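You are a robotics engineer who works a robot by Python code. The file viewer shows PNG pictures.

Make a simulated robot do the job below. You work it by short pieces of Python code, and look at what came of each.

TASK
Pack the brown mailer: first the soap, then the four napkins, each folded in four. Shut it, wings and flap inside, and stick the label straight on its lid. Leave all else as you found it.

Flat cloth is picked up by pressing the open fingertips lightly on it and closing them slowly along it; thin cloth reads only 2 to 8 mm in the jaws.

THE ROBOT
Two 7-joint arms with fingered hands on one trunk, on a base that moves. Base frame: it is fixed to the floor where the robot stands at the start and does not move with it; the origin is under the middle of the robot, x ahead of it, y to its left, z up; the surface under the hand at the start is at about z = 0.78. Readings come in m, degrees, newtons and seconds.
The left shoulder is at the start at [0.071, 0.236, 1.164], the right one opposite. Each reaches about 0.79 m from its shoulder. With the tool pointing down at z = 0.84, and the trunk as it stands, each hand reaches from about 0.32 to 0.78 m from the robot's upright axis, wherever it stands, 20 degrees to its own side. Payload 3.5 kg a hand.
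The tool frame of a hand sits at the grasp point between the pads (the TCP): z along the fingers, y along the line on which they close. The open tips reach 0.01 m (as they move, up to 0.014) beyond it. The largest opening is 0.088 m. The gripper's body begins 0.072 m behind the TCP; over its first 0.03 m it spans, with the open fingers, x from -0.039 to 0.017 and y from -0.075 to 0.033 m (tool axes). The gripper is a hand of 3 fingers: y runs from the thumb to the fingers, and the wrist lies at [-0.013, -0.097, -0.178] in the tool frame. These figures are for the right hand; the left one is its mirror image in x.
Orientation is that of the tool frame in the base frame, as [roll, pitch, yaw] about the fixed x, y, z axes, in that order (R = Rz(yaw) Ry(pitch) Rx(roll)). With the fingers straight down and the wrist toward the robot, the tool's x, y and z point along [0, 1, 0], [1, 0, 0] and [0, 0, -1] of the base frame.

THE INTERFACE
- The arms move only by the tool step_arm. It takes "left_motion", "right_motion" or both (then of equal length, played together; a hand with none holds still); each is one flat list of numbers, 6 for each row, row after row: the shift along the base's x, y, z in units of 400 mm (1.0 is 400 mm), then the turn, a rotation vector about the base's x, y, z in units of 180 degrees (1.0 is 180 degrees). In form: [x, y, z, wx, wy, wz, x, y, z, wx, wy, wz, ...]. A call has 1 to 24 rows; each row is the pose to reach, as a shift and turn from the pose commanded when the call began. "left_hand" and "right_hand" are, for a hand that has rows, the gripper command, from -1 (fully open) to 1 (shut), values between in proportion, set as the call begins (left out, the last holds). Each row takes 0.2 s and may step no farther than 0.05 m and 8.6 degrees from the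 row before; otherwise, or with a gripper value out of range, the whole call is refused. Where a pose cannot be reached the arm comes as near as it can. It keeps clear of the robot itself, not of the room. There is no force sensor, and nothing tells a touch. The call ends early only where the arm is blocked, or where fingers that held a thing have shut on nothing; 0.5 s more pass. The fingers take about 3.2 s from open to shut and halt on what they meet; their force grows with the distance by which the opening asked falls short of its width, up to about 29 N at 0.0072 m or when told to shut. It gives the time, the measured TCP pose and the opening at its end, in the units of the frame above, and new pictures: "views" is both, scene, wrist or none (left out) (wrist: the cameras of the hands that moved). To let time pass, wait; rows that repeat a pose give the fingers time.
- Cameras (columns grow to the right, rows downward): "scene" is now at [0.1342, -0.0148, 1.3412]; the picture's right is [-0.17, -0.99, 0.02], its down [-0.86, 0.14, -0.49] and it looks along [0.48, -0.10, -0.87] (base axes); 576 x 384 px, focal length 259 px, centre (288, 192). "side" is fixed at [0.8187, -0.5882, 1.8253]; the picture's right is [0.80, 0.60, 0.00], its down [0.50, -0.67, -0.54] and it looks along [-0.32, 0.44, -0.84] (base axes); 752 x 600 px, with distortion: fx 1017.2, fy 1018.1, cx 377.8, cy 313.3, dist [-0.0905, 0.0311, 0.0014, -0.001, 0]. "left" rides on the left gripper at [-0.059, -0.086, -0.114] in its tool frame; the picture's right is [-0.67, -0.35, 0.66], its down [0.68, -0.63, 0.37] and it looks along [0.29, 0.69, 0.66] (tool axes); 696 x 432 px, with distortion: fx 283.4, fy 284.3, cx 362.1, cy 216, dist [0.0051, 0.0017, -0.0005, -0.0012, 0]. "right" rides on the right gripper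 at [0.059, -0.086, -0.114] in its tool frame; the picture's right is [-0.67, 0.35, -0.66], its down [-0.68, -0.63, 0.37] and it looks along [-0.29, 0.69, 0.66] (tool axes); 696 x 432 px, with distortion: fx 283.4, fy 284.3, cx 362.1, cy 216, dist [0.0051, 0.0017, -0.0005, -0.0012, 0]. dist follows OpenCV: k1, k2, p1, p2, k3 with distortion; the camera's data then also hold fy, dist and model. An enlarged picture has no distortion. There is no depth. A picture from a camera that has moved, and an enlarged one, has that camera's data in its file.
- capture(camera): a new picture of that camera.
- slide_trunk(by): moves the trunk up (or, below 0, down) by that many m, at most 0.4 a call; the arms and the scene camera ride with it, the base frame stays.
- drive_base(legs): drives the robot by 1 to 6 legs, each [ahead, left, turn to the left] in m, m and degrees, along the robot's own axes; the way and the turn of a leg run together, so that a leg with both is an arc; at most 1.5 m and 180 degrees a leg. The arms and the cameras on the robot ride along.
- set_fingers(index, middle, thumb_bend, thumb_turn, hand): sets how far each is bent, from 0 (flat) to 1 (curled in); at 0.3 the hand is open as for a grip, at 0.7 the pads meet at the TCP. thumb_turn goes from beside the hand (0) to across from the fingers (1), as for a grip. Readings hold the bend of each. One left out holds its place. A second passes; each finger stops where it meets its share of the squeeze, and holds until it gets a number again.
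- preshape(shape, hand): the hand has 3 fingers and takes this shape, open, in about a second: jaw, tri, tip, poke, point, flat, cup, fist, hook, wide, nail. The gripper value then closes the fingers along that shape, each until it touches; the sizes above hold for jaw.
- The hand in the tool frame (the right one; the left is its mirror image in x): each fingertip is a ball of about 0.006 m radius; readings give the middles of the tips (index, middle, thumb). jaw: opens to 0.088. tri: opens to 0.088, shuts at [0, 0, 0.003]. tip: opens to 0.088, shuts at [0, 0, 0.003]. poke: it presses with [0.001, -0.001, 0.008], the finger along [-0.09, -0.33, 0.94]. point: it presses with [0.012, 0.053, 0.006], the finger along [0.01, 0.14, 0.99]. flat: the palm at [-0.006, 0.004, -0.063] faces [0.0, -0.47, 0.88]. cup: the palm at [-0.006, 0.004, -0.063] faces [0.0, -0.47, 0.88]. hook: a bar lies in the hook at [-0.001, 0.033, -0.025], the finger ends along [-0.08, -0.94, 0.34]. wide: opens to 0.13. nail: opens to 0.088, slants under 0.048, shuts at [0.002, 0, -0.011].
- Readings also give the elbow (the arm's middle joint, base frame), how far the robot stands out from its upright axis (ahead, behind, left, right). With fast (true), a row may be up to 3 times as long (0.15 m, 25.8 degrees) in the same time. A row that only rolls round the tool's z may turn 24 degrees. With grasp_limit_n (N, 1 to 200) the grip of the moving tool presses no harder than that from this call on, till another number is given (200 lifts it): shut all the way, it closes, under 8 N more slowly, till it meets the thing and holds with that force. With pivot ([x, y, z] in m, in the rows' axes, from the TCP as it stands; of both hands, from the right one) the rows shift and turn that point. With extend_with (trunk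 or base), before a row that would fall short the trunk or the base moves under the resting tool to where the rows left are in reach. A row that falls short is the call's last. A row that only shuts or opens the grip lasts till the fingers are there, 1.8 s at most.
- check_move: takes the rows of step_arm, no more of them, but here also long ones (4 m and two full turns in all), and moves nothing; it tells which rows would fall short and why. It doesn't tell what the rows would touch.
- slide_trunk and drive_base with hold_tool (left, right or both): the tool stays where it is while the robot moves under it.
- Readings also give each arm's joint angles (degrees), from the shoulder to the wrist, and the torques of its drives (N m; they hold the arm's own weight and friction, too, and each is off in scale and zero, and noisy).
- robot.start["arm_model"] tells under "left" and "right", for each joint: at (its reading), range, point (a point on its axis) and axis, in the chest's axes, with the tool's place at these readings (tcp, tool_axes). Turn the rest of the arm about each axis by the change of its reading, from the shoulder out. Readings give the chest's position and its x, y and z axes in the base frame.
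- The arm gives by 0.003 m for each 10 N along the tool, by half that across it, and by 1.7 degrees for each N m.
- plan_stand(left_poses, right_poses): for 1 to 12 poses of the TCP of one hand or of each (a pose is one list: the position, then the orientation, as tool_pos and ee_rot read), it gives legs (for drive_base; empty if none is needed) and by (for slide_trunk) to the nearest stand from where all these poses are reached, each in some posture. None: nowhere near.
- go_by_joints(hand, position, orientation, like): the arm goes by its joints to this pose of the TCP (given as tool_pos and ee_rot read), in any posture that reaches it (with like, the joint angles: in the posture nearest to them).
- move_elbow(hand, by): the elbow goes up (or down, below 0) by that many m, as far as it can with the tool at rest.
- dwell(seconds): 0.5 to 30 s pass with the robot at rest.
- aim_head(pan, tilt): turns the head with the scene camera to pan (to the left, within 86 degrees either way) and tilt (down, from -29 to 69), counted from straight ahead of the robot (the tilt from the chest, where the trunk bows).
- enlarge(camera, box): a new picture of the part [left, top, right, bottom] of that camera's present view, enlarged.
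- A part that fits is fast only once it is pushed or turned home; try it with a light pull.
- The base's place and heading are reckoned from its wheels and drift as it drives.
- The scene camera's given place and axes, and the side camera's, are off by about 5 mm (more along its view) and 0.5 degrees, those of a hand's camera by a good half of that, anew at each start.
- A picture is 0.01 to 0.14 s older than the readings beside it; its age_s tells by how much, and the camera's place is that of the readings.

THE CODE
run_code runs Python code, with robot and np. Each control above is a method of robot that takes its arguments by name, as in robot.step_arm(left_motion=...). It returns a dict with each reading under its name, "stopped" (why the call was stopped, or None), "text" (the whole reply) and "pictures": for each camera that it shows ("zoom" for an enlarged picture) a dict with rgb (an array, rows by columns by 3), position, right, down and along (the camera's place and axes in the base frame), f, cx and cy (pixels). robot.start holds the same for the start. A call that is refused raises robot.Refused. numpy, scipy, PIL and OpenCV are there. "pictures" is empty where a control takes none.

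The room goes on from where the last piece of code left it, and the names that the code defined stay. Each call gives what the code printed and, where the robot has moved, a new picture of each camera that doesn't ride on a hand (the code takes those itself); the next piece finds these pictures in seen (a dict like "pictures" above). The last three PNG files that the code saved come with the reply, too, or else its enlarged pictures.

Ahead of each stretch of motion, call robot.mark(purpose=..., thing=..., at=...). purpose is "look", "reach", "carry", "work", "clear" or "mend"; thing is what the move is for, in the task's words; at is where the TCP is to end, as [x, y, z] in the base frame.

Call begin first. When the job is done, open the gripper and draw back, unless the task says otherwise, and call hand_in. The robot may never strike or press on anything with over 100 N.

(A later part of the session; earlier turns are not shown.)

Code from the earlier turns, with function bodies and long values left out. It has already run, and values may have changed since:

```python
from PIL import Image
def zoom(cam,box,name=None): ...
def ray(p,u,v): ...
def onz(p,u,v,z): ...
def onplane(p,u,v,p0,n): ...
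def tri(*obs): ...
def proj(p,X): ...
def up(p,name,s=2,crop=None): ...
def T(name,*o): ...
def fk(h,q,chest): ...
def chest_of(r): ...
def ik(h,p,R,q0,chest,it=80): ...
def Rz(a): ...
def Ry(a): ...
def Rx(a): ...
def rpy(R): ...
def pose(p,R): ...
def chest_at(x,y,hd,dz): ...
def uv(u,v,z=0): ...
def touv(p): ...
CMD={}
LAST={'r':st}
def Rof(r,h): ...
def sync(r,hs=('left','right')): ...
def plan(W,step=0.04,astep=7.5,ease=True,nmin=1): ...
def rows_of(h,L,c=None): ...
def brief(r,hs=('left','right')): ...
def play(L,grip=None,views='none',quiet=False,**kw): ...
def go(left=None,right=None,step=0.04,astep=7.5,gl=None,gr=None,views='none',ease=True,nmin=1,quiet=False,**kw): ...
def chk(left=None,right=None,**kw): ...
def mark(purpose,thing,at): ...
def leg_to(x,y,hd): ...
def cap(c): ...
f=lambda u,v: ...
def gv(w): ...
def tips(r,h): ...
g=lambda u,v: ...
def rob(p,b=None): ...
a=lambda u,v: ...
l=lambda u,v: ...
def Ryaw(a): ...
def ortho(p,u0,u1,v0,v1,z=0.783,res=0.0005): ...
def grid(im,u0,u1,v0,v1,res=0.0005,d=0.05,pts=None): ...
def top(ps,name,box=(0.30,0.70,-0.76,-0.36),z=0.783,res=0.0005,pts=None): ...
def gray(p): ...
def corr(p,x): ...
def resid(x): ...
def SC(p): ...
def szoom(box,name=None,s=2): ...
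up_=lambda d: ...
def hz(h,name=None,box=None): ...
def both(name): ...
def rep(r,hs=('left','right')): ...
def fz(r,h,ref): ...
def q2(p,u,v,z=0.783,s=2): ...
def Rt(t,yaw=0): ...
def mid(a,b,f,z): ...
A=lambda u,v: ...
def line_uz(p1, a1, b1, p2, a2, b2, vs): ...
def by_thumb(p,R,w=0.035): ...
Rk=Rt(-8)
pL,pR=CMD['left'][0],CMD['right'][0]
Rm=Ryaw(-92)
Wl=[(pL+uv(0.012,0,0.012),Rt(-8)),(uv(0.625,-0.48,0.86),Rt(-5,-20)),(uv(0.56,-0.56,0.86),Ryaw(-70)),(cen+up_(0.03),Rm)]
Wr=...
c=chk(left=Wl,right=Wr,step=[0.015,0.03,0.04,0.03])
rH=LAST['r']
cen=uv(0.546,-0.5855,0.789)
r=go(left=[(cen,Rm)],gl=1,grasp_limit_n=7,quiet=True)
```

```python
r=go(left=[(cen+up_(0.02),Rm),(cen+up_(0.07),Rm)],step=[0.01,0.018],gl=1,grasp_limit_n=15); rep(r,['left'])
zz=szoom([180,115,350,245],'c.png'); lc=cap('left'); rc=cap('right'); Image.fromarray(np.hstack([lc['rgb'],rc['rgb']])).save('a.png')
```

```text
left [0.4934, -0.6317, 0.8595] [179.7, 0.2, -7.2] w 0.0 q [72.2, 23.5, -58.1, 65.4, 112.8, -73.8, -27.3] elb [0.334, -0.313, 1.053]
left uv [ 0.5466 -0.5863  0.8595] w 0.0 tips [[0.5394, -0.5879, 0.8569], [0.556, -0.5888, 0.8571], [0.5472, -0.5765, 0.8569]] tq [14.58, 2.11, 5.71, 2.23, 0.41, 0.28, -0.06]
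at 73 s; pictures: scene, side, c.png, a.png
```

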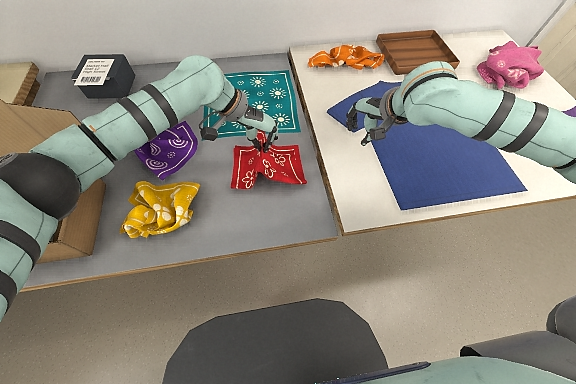

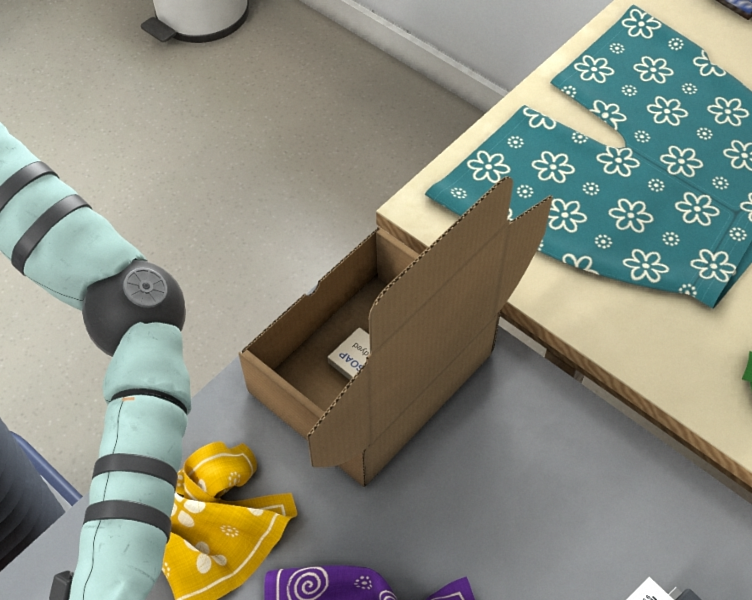

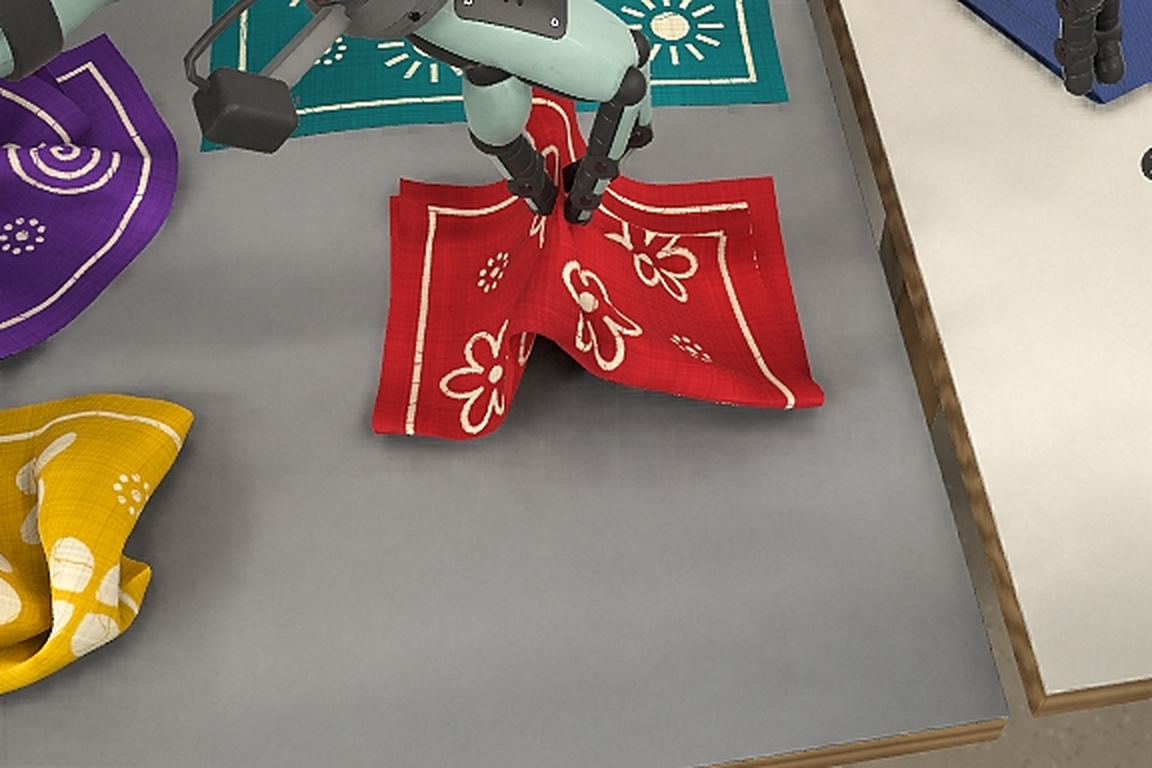

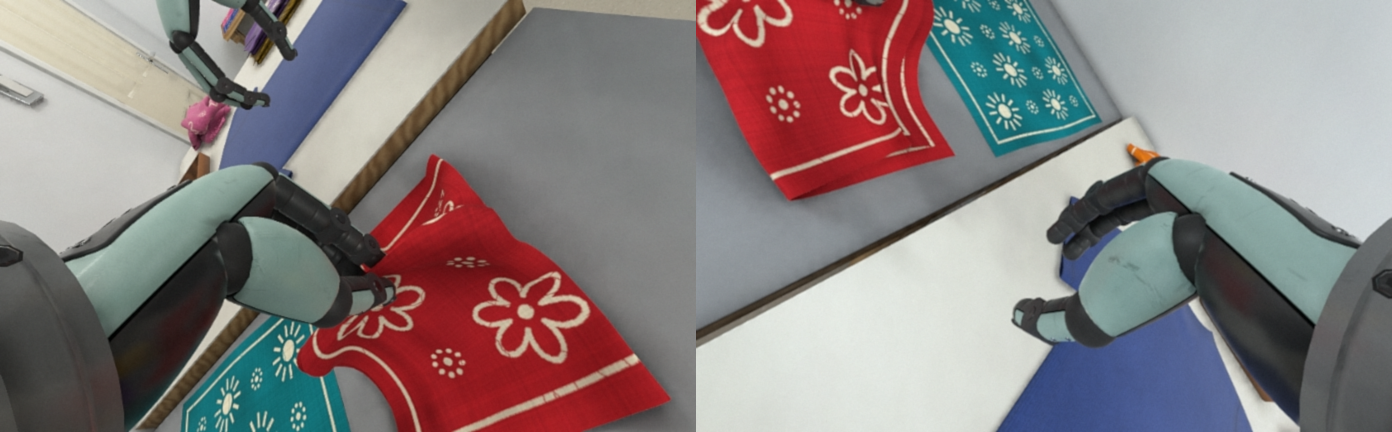

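```python
mark('carry','red napkin',uv(0.465,-0.135,0.81))
Wl=[(cen+up_(0.14),Rm),(uv(0.52,-0.56,0.985),Ryaw(-91)),(uv(0.45,-0.44,1.03),Ryaw(-90))]
c=chk(left=Wl,step=[0.022,0.03,0.035])
if 'fall short' not in c['text']:
    r=go(left=Wl,step=[0.022,0.03,0.035]); rep(r,['left'])
    zz=szoom([100,70,330,260],'c.png'); lc=cap('left'); rc=cap('right'); Image.fromarray(np.hstack([lc['rgb'],rc['rgb']])).save('a.png')
```

```text
11 rows; every row is in reach
left [0.4104, -0.4786, 1.0304] [179.9, 0.4, -5.1] w 0.0 q [73.0, 62.0, -48.1, 109.9, 131.8, -83.5, -5.2] elb [0.293, -0.138, 1.145]
left uv [ 0.4506 -0.441   1.0304] w 0.0 tips [[0.4434, -0.4429, 1.0279], [0.46, -0.4431, 1.0279], [0.4509, -0.4312, 1.0279]] tq [11.42, 4.75, 6.71, 0.71, 0.37, 0.32, -0.06]
at 76 s; pictures: scene, side, c.png, a.png
```

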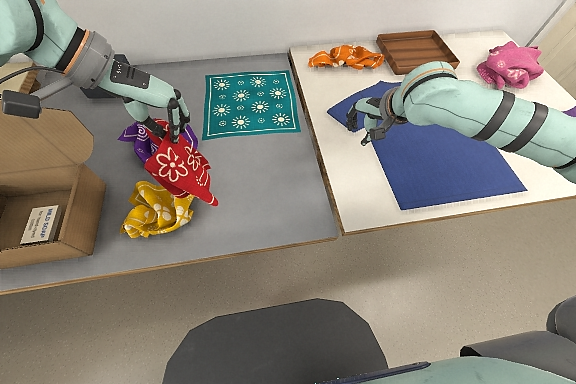

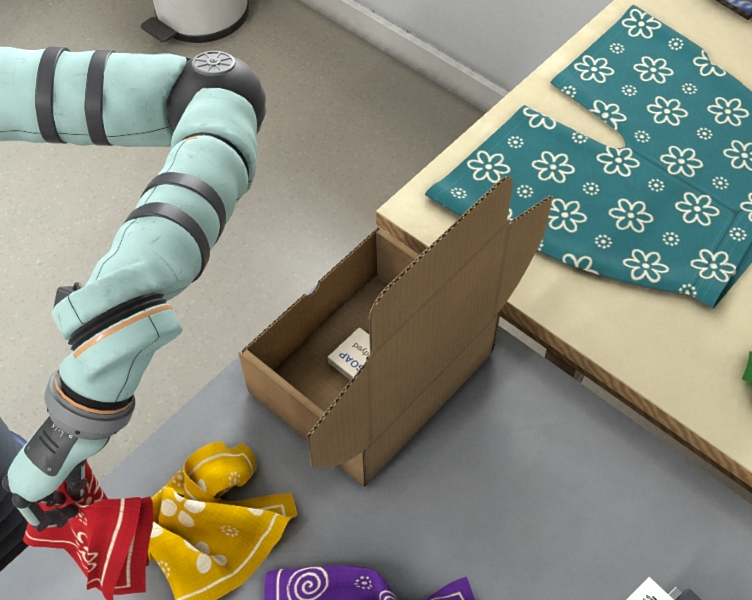

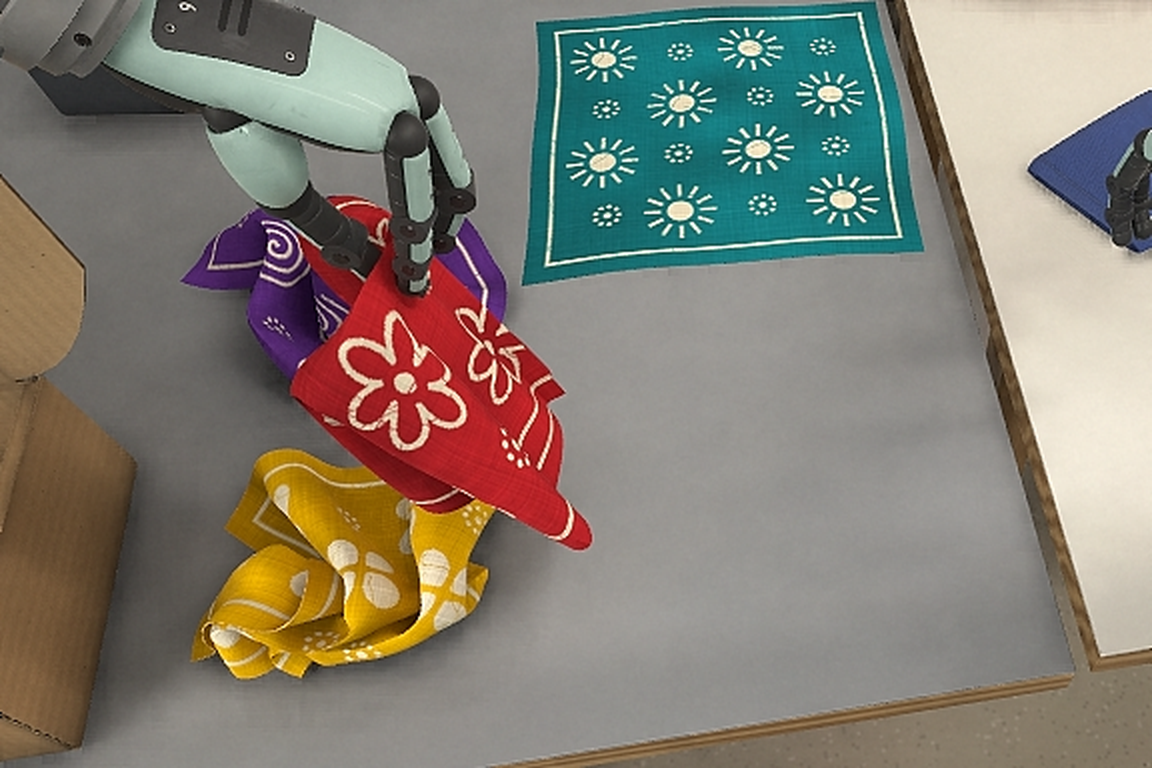

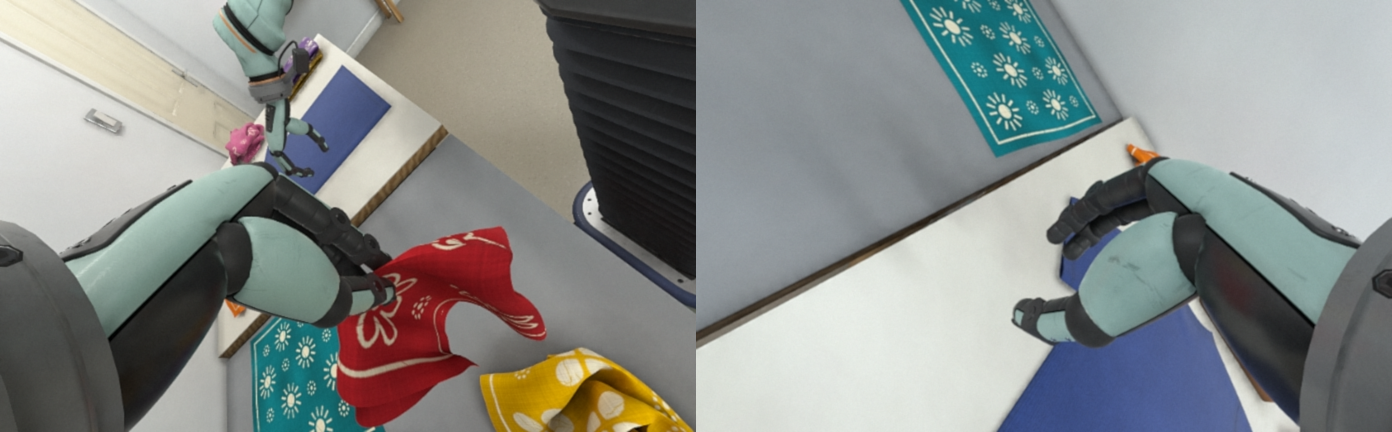

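```python
tcp=touv(LAST['r']['left_tool_pos'])
for u_,v_ in [(105,65),(200,105),(205,125),(215,165),(255,205),(290,222),(335,262),(440,95),(475,190),(460,235),(25,30),(70,78)]:
    print((u_,v_),(touv(onplane(zz,u_/2,v_/2,uv(0.45,0,0),uv(1,0,0)))-tcp)[1:].round(3),end='; ')
zs1=zoom('side',[0,440,200,600],'a.png'); zl1=zoom('left',[320,210,620,432],'b.png')
print()
for n,o in dict(nearR=((zz,585/2,545/2),(lc,547,335)),crest=((zz,292/2,385/2),(lc,503,228))).items():
    x,e=tri(*o); print(n,touv(x)-tcp,e)
```

```text
(105, 65) [0.054 0.094]; (200, 105) [0.035 0.077]; (205, 125) [0.037 0.069]; (215, 165) [0.042 0.053]; (255, 205) [0.038 0.034]; (290, 222) [0.03  0.025]; (335, 262) [0.024 0.003]; (440, 95) [-0.037  0.073]; (475, 190) [-0.037  0.032]; (460, 235) [-0.025  0.01 ]; (25, 30) [0.068 0.107]; (70, 78) [0.066 0.09 ]; 
nearR [-0.0041  0.0033 -0.2701] [0.0239, 0.0239]
crest [-0.0603  0.0321  0.0066] [0.0005, 0.0005]
at 78 s; pictures: a.png, b.png
```

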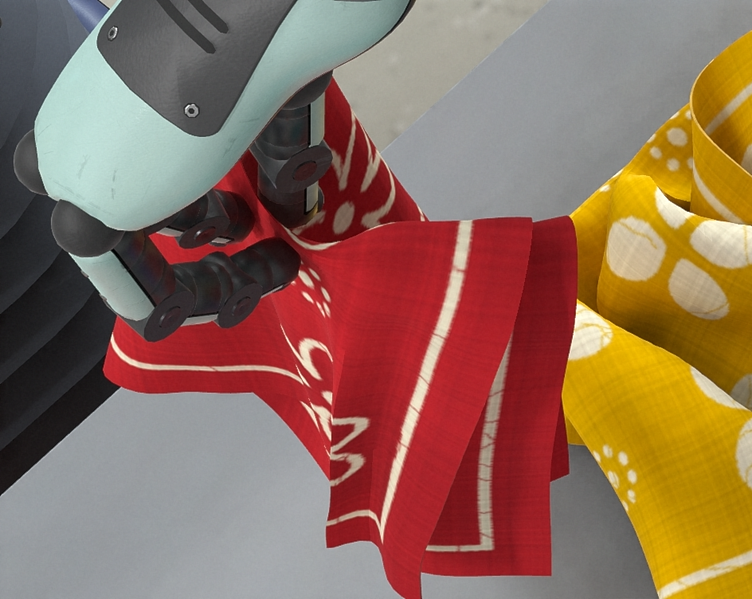

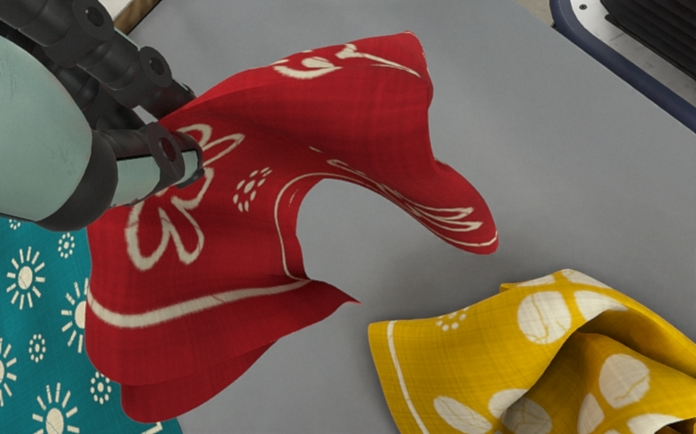

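```python
b=uv(0.04,-0.42); lg=leg_to(b[0],b[1],-5); print(lg)
r=robot.drive_base(legs=[lg],hold_tool='left'); sync(r); print(r['stopped'],r['robot x, y, heading']); brief(r)
zb=szoom([0,120,210,260],'a.png')
```

```text
[0.03264807615100788, 0.13216037454322865, 0.0]
None [0.0052, -0.4204, -4.8]
left [0.4102, -0.4779, 1.0304] [179.6, 0.1, -5.0] w 0.0 q [83.5, 43.8, -56.6, 110.2, 116.7, -77.3, 13.4] elb [0.385, -0.103, 1.148]
right [0.4923, -0.7127, 0.8997] [179.8, 0.0, 100.2] w 0.036 q [45.5, 69.6, -42.7, 115.6, 71.5, -72.1, 62.1] elb [0.177, -0.928, 1.084]
at 82 s; pictures: scene, side, a.png
```

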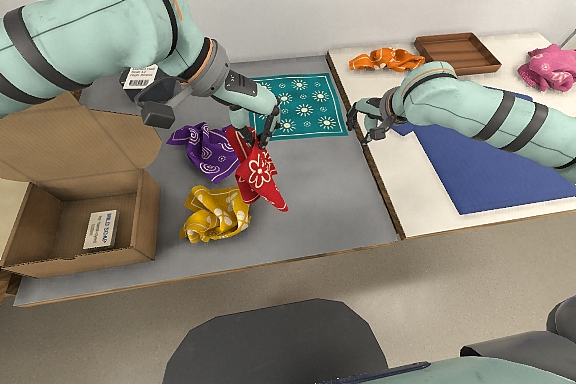

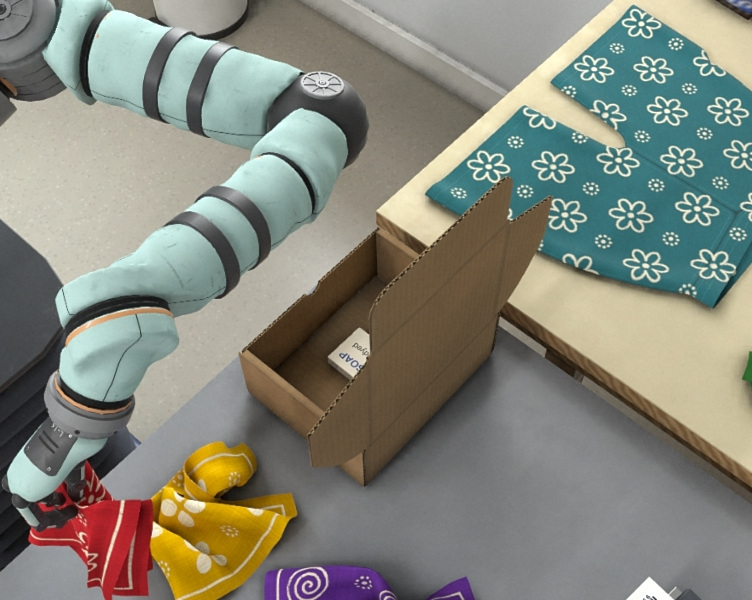

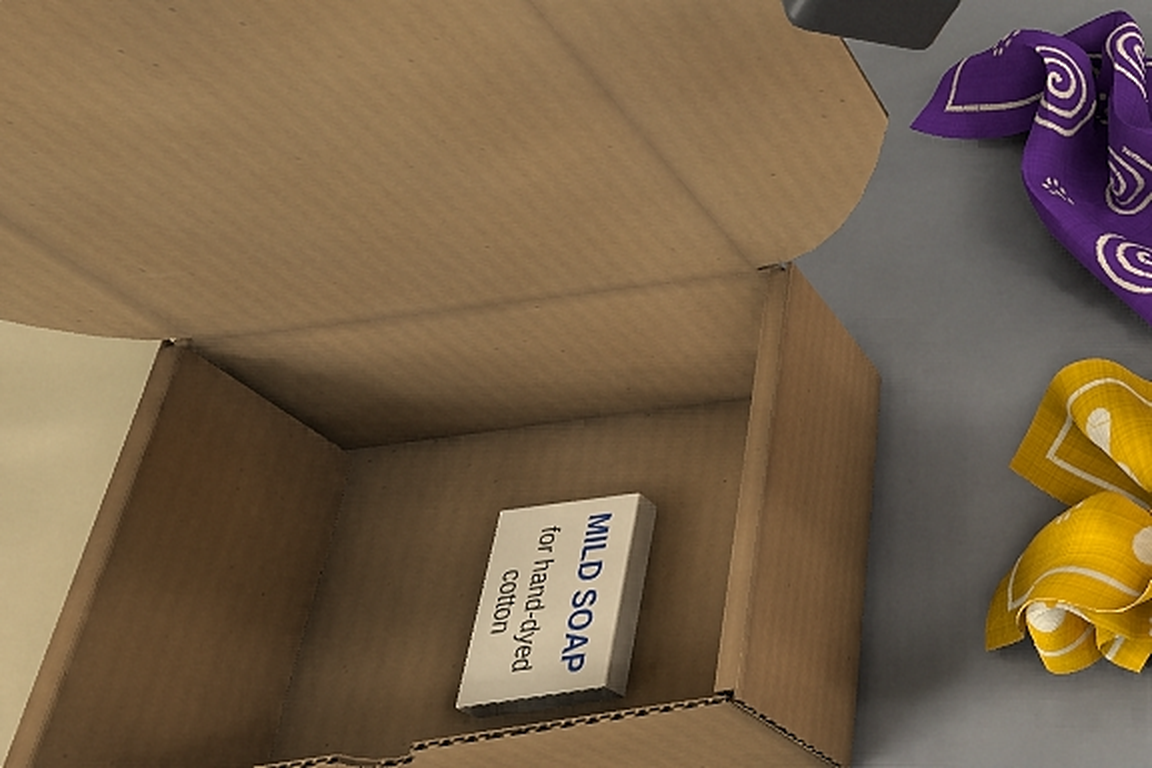

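```python
for n,(u,v,z) in dict(BRin=(766,272,0.868),BRout=(792,264,0.868),BLin=(190,345,0.868),FRin=(714,694,0.868),FRout=(733,698,0.868),BLfloor=(345,449,0.783),BRbot=(880,373,0.78),soap1=(499,510,0.797),soap2=(640,493,0.797),soap3=(607,686,0.797),soap4=(456,705,0.797)).items(): print(n,q2(zb,u,v,z))
Rb=Ryaw(-90); UB=0.461
Wl=[(uv(UB,-0.30,0.995),Rb),(uv(UB,-0.20,0.945),Rb),(uv(UB,-0.135,0.895),Rb),(uv(UB,-0.075,0.845),Rb),(uv(UB,-0.025,0.815),Rb)]
c=chk(left=Wl,step=[0.035,0.025,0.02,0.018,0.015])
```

```text
BRin [ 0.5484 -0.1803  0.868 ]
BRout [ 0.5509 -0.1898  0.868 ]
BLin [0.5453 0.0279 0.868 ]
FRin [ 0.3741 -0.1825  0.868 ]
FRout [ 0.3717 -0.1888  0.868 ]
BLfloor [0.5459 0.0307 0.783 ]
BRbot [ 0.553  -0.1896  0.78  ]
soap1 [ 0.4976 -0.049   0.797 ]
soap2 [ 0.497  -0.1041  0.797 ]
soap3 [ 0.4131 -0.1044  0.797 ]
soap4 [ 0.4142 -0.0496  0.797 ]
23 rows; every row is in reach
at 82 s; pictures: scene, side
```

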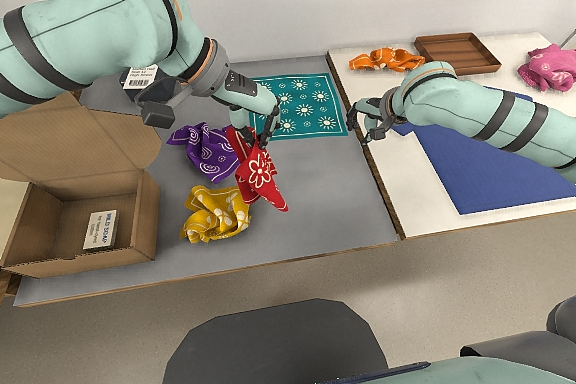

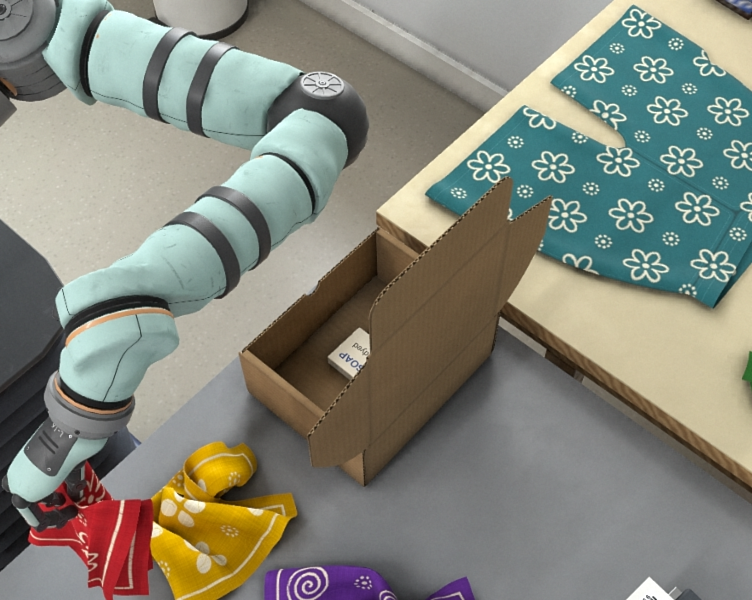

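```python
UB=0.460
Wl=[(uv(UB,-0.30,0.995),Rb),(uv(UB,-0.20,0.945),Rb),(uv(UB,-0.135,0.895),Rb),(uv(UB,-0.075,0.85),Rb),(uv(UB,-0.045,0.83),Rb)]
r=go(left=Wl,step=[0.035,0.025,0.02,0.018,0.015]); rep(r,['left'])
zb=szoom([0,140,210,280],'c.png'); zs1=zoom('side',[220,220,470,420],'a.png'); lc=cap('left'); up(lc,'b.png',1.5)
```

```text
left [0.4548, -0.0847, 0.8303] [179.9, -0.1, -5.0] w 0.0 q [30.7, 76.9, -37.2, 89.5, 140.4, -81.1, -63.4] elb [0.206, 0.083, 1.089]
left uv [ 0.4605 -0.0447  0.8303] w 0.0 tips [[0.4534, -0.0466, 0.8277], [0.47, -0.0468, 0.8279], [0.4608, -0.0349, 0.8278]] tq [8.11, 9.12, 5.93, 1.07, 0.38, 0.08, -0.01]
at 87 s; pictures: scene, side, c.png, a.png, b.png
```

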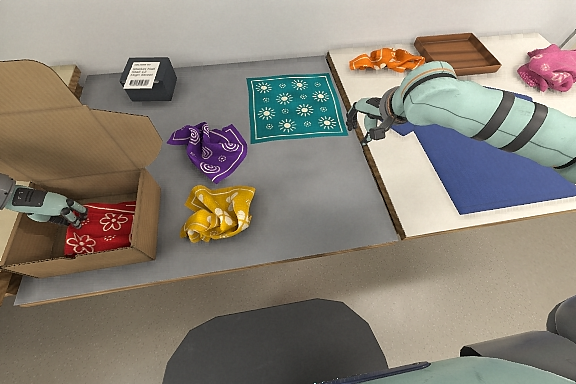

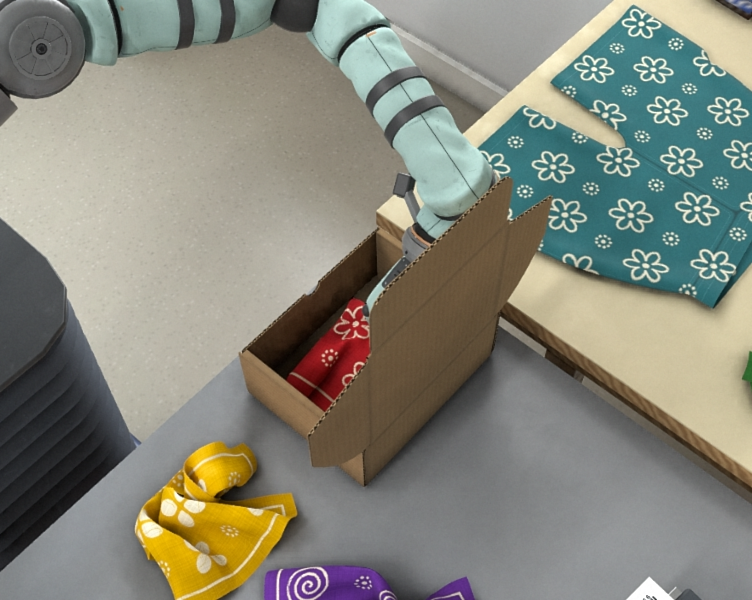

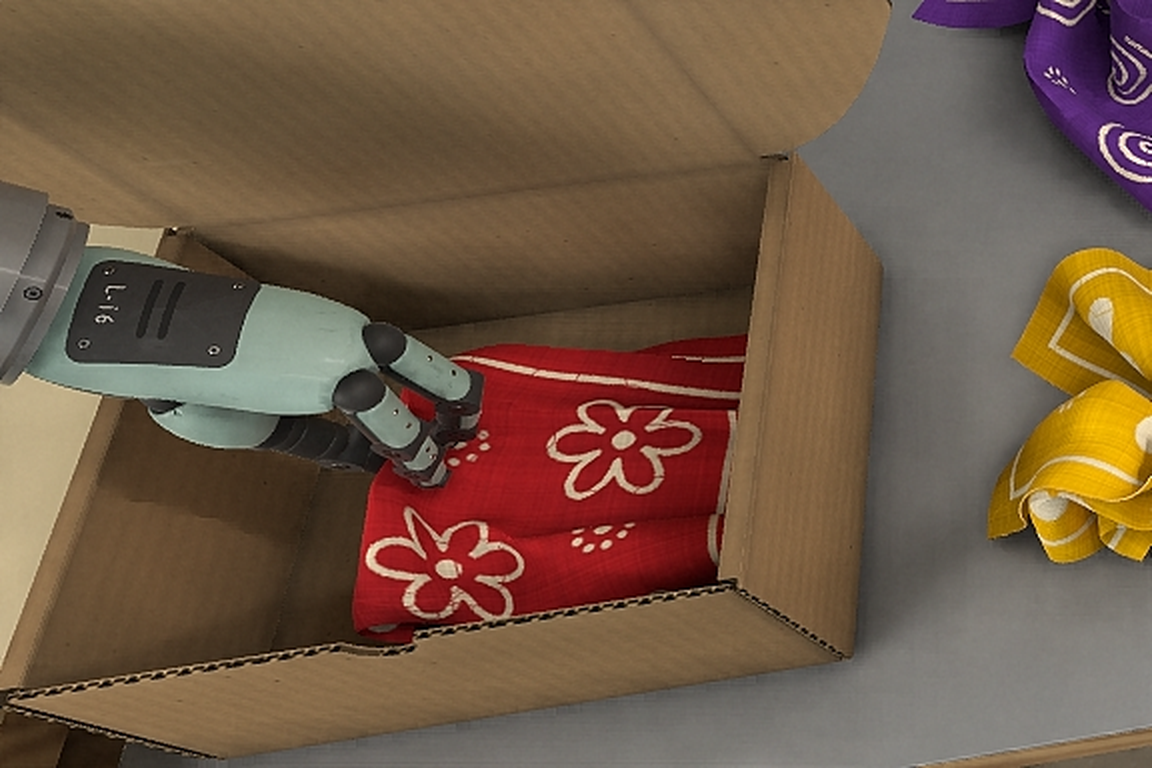

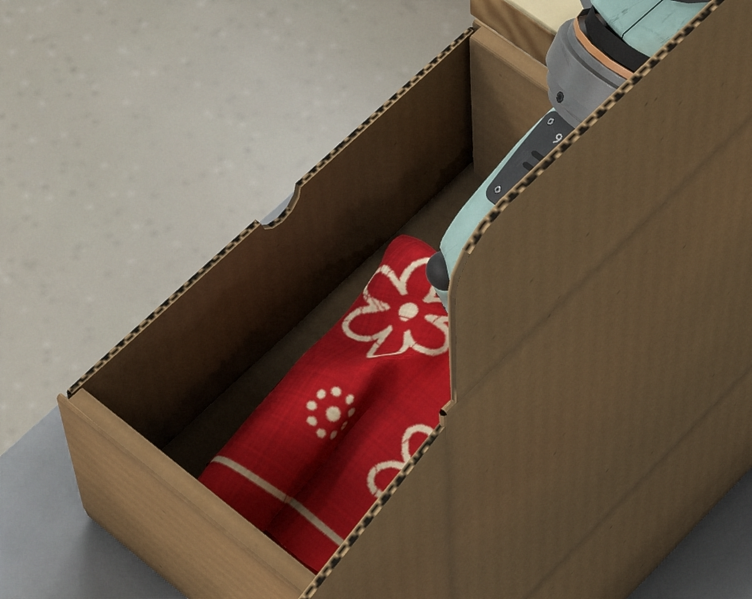

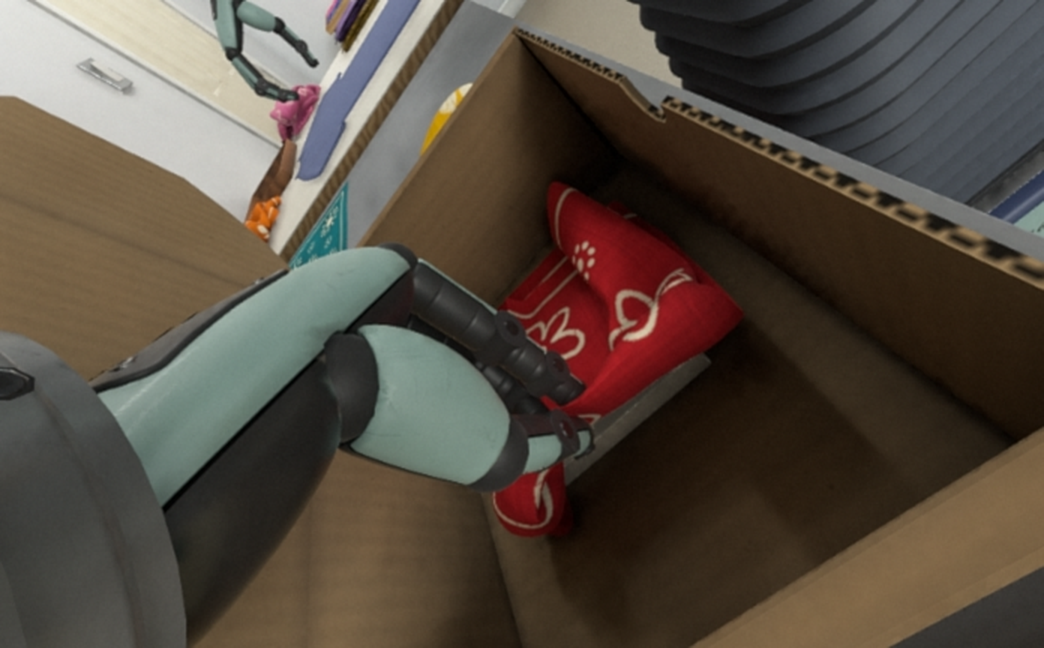

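```python
E=uv(0.463,-0.023,0.812)
r=go(left=[(E,Rb)],step=0.012,quiet=True)
mark('clear','red napkin',uv(0.44,-0.10,0.95))
r=go(left=[(E+uv(0,-0.002,0.004),Rb)],gl=gv(0.02),nmin=4,ease=False); 
Wl=[(E+uv(0,0.0,0.035),Rb),(uv(0.45,-0.05,0.92),Ryaw(-80)),(uv(0.43,-0.16,0.95),Ryaw(-55))]
r=go(left=Wl,step=[0.015,0.03,0.04]); rep(r,['left'])
zb=szoom([0,140,210,280],'c.png'); zs1=zoom('side',[220,220,470,420],'a.png'); lc=cap('left'); up(lc,'b.png',1.5)
```

```text
left [0.4591, -0.0648, 0.8164] [179.9, -0.1, -5.0] w 0.0197 q [30.3, 75.3, -37.0, 84.1, 141.5, -83.4, -67.0] elb [0.207, 0.081, 1.081]
left [0.4145, -0.1964, 0.9507] [180.0, -0.1, 29.9] w 0.02 q [35.6, 95.4, -35.2, 130.4, 108.9, -49.5, 2.1] elb [0.18, 0.099, 1.184]
left uv [ 0.43   -0.1595  0.9507] w 0.02 tips [[0.4352, -0.1759, 0.9471], [0.4465, -0.1681, 0.9469], [0.4201, -0.1453, 0.9481]] tq [5.81, 7.86, 5.97, 0.06, 0.18, 0.43, 0.0]
at 92 s; pictures: scene, side, c.png, a.png, b.png
```

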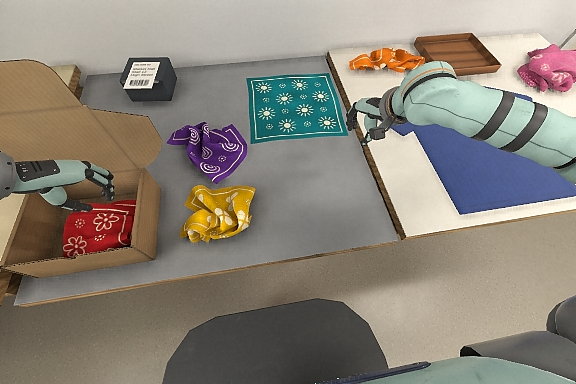

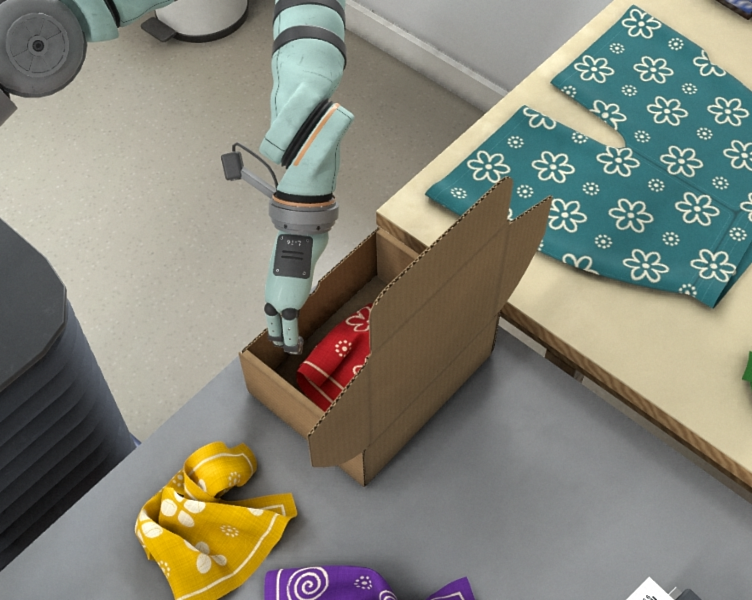

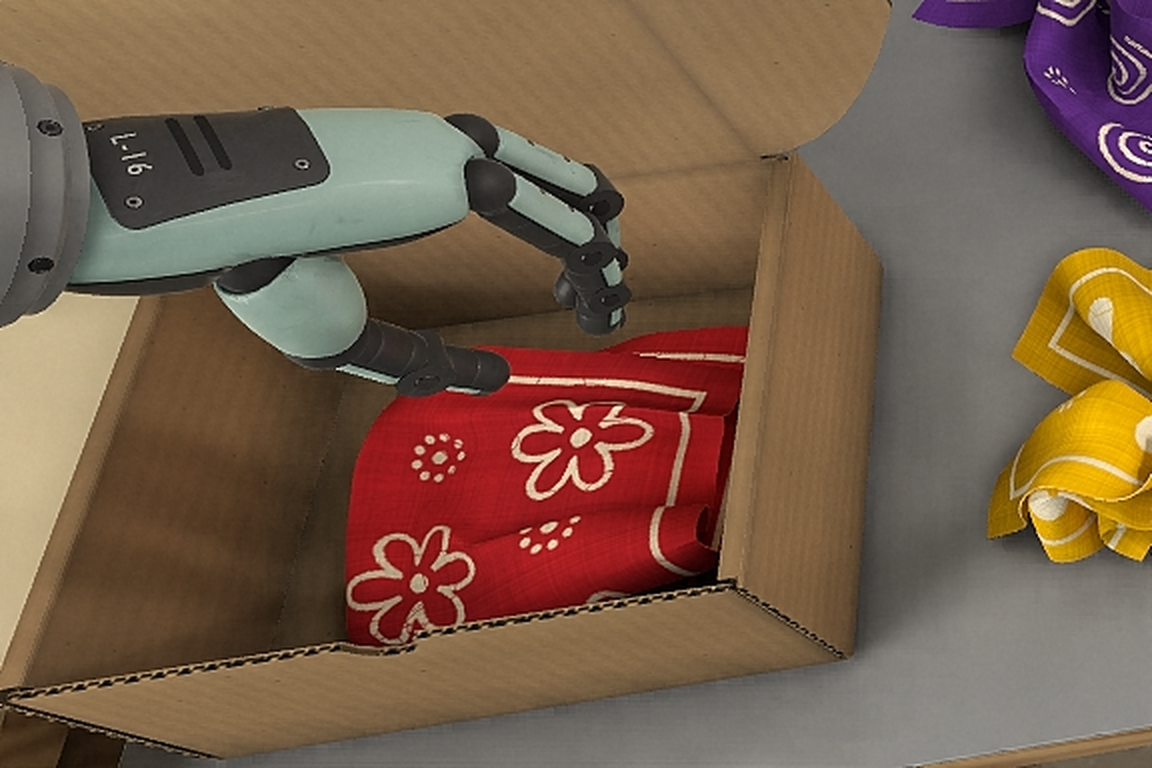

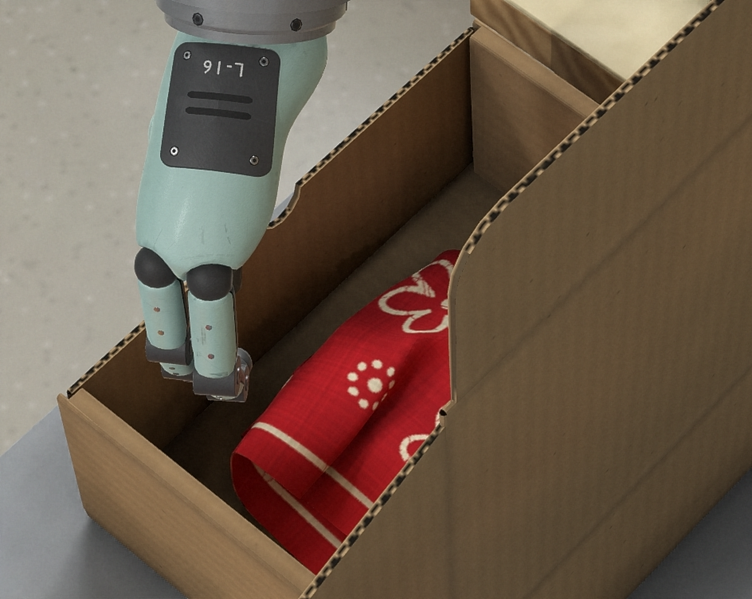

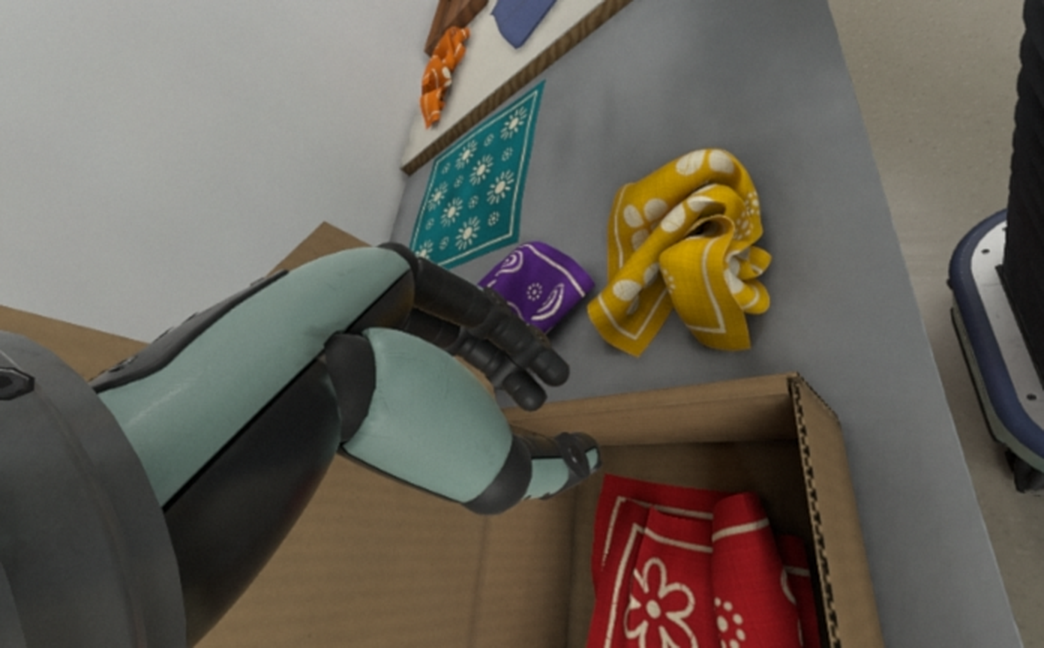

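```python
zl1=zoom('left',[370,280,600,432],'a.png')
zs2=zoom('side',[280,290,390,410],'b.png')
top([zb,lc,zs1],'c.png',box=(0.36,0.56,-0.20,0.04),res=0.0005,z=0.80)
```

```text
at 92 s; pictures: a.png, b.png, c.png
```

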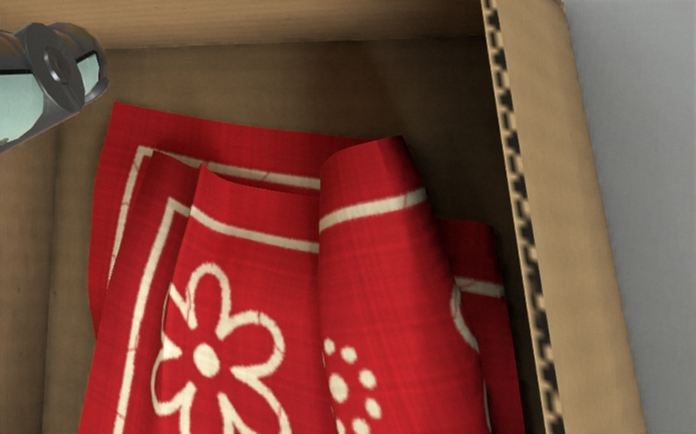

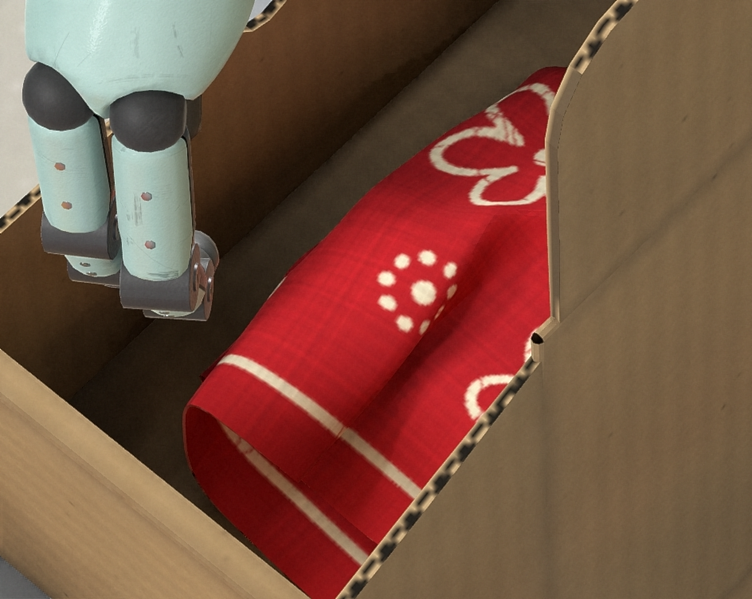

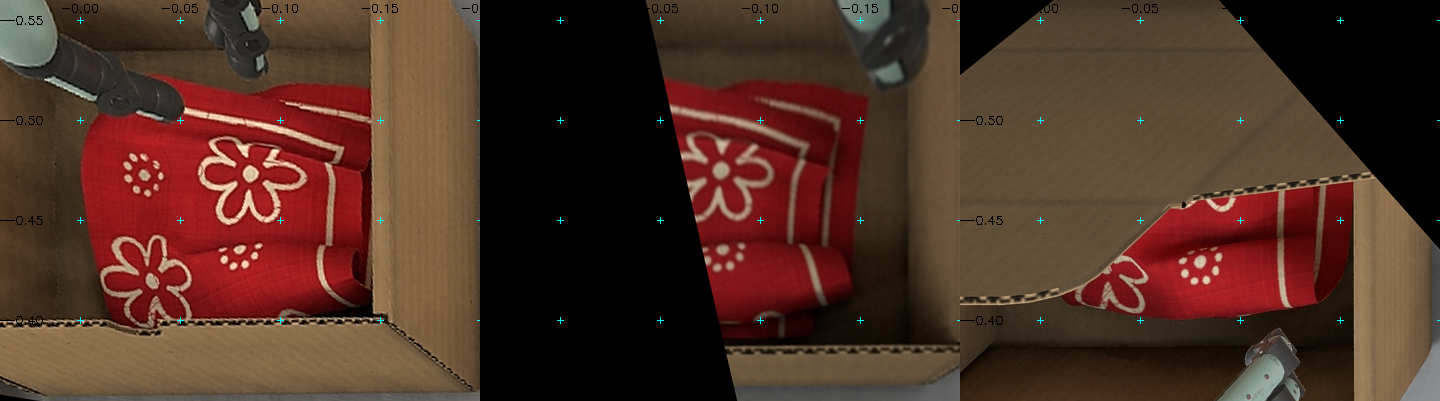

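```python
mark('reach','teal napkin',uv(0.68,-0.68,0.79))
b=uv(0.045,-0.50); lg=leg_to(b[0],b[1],-5); print(lg)
r=robot.drive_base(legs=[lg]); sync(r); print(r['stopped'],r['robot x, y, heading']); brief(r)
zz=szoom([130,50,370,210],'c.png'); rc=cap('right'); lc=cap('left')
top([zz,rc],'a.png',box=(0.60,0.96,-0.74,-0.38),res=0.0005)
zb=szoom([0,170,150,270],'b.png')
```

```text
[0.0030284570962274726, -0.08155879059218844, -0.20000000000000018]
None [0.0028, -0.4978, -4.9]
left [0.4125, -0.2818, 0.9516] [-179.9, -0.2, 29.6] w 0.02 q [35.7, 95.3, -35.2, 130.4, 109.0, -49.7, 2.1] elb [0.18, 0.018, 1.184]
right [0.4881, -0.7971, 0.899] [179.8, -0.1, 100.0] w 0.036 q [45.6, 69.5, -42.7, 115.4, 71.5, -72.1, 62.0] elb [0.173, -1.01, 1.084]
at 93 s; pictures: scene, side, c.png, a.png, b.png
```

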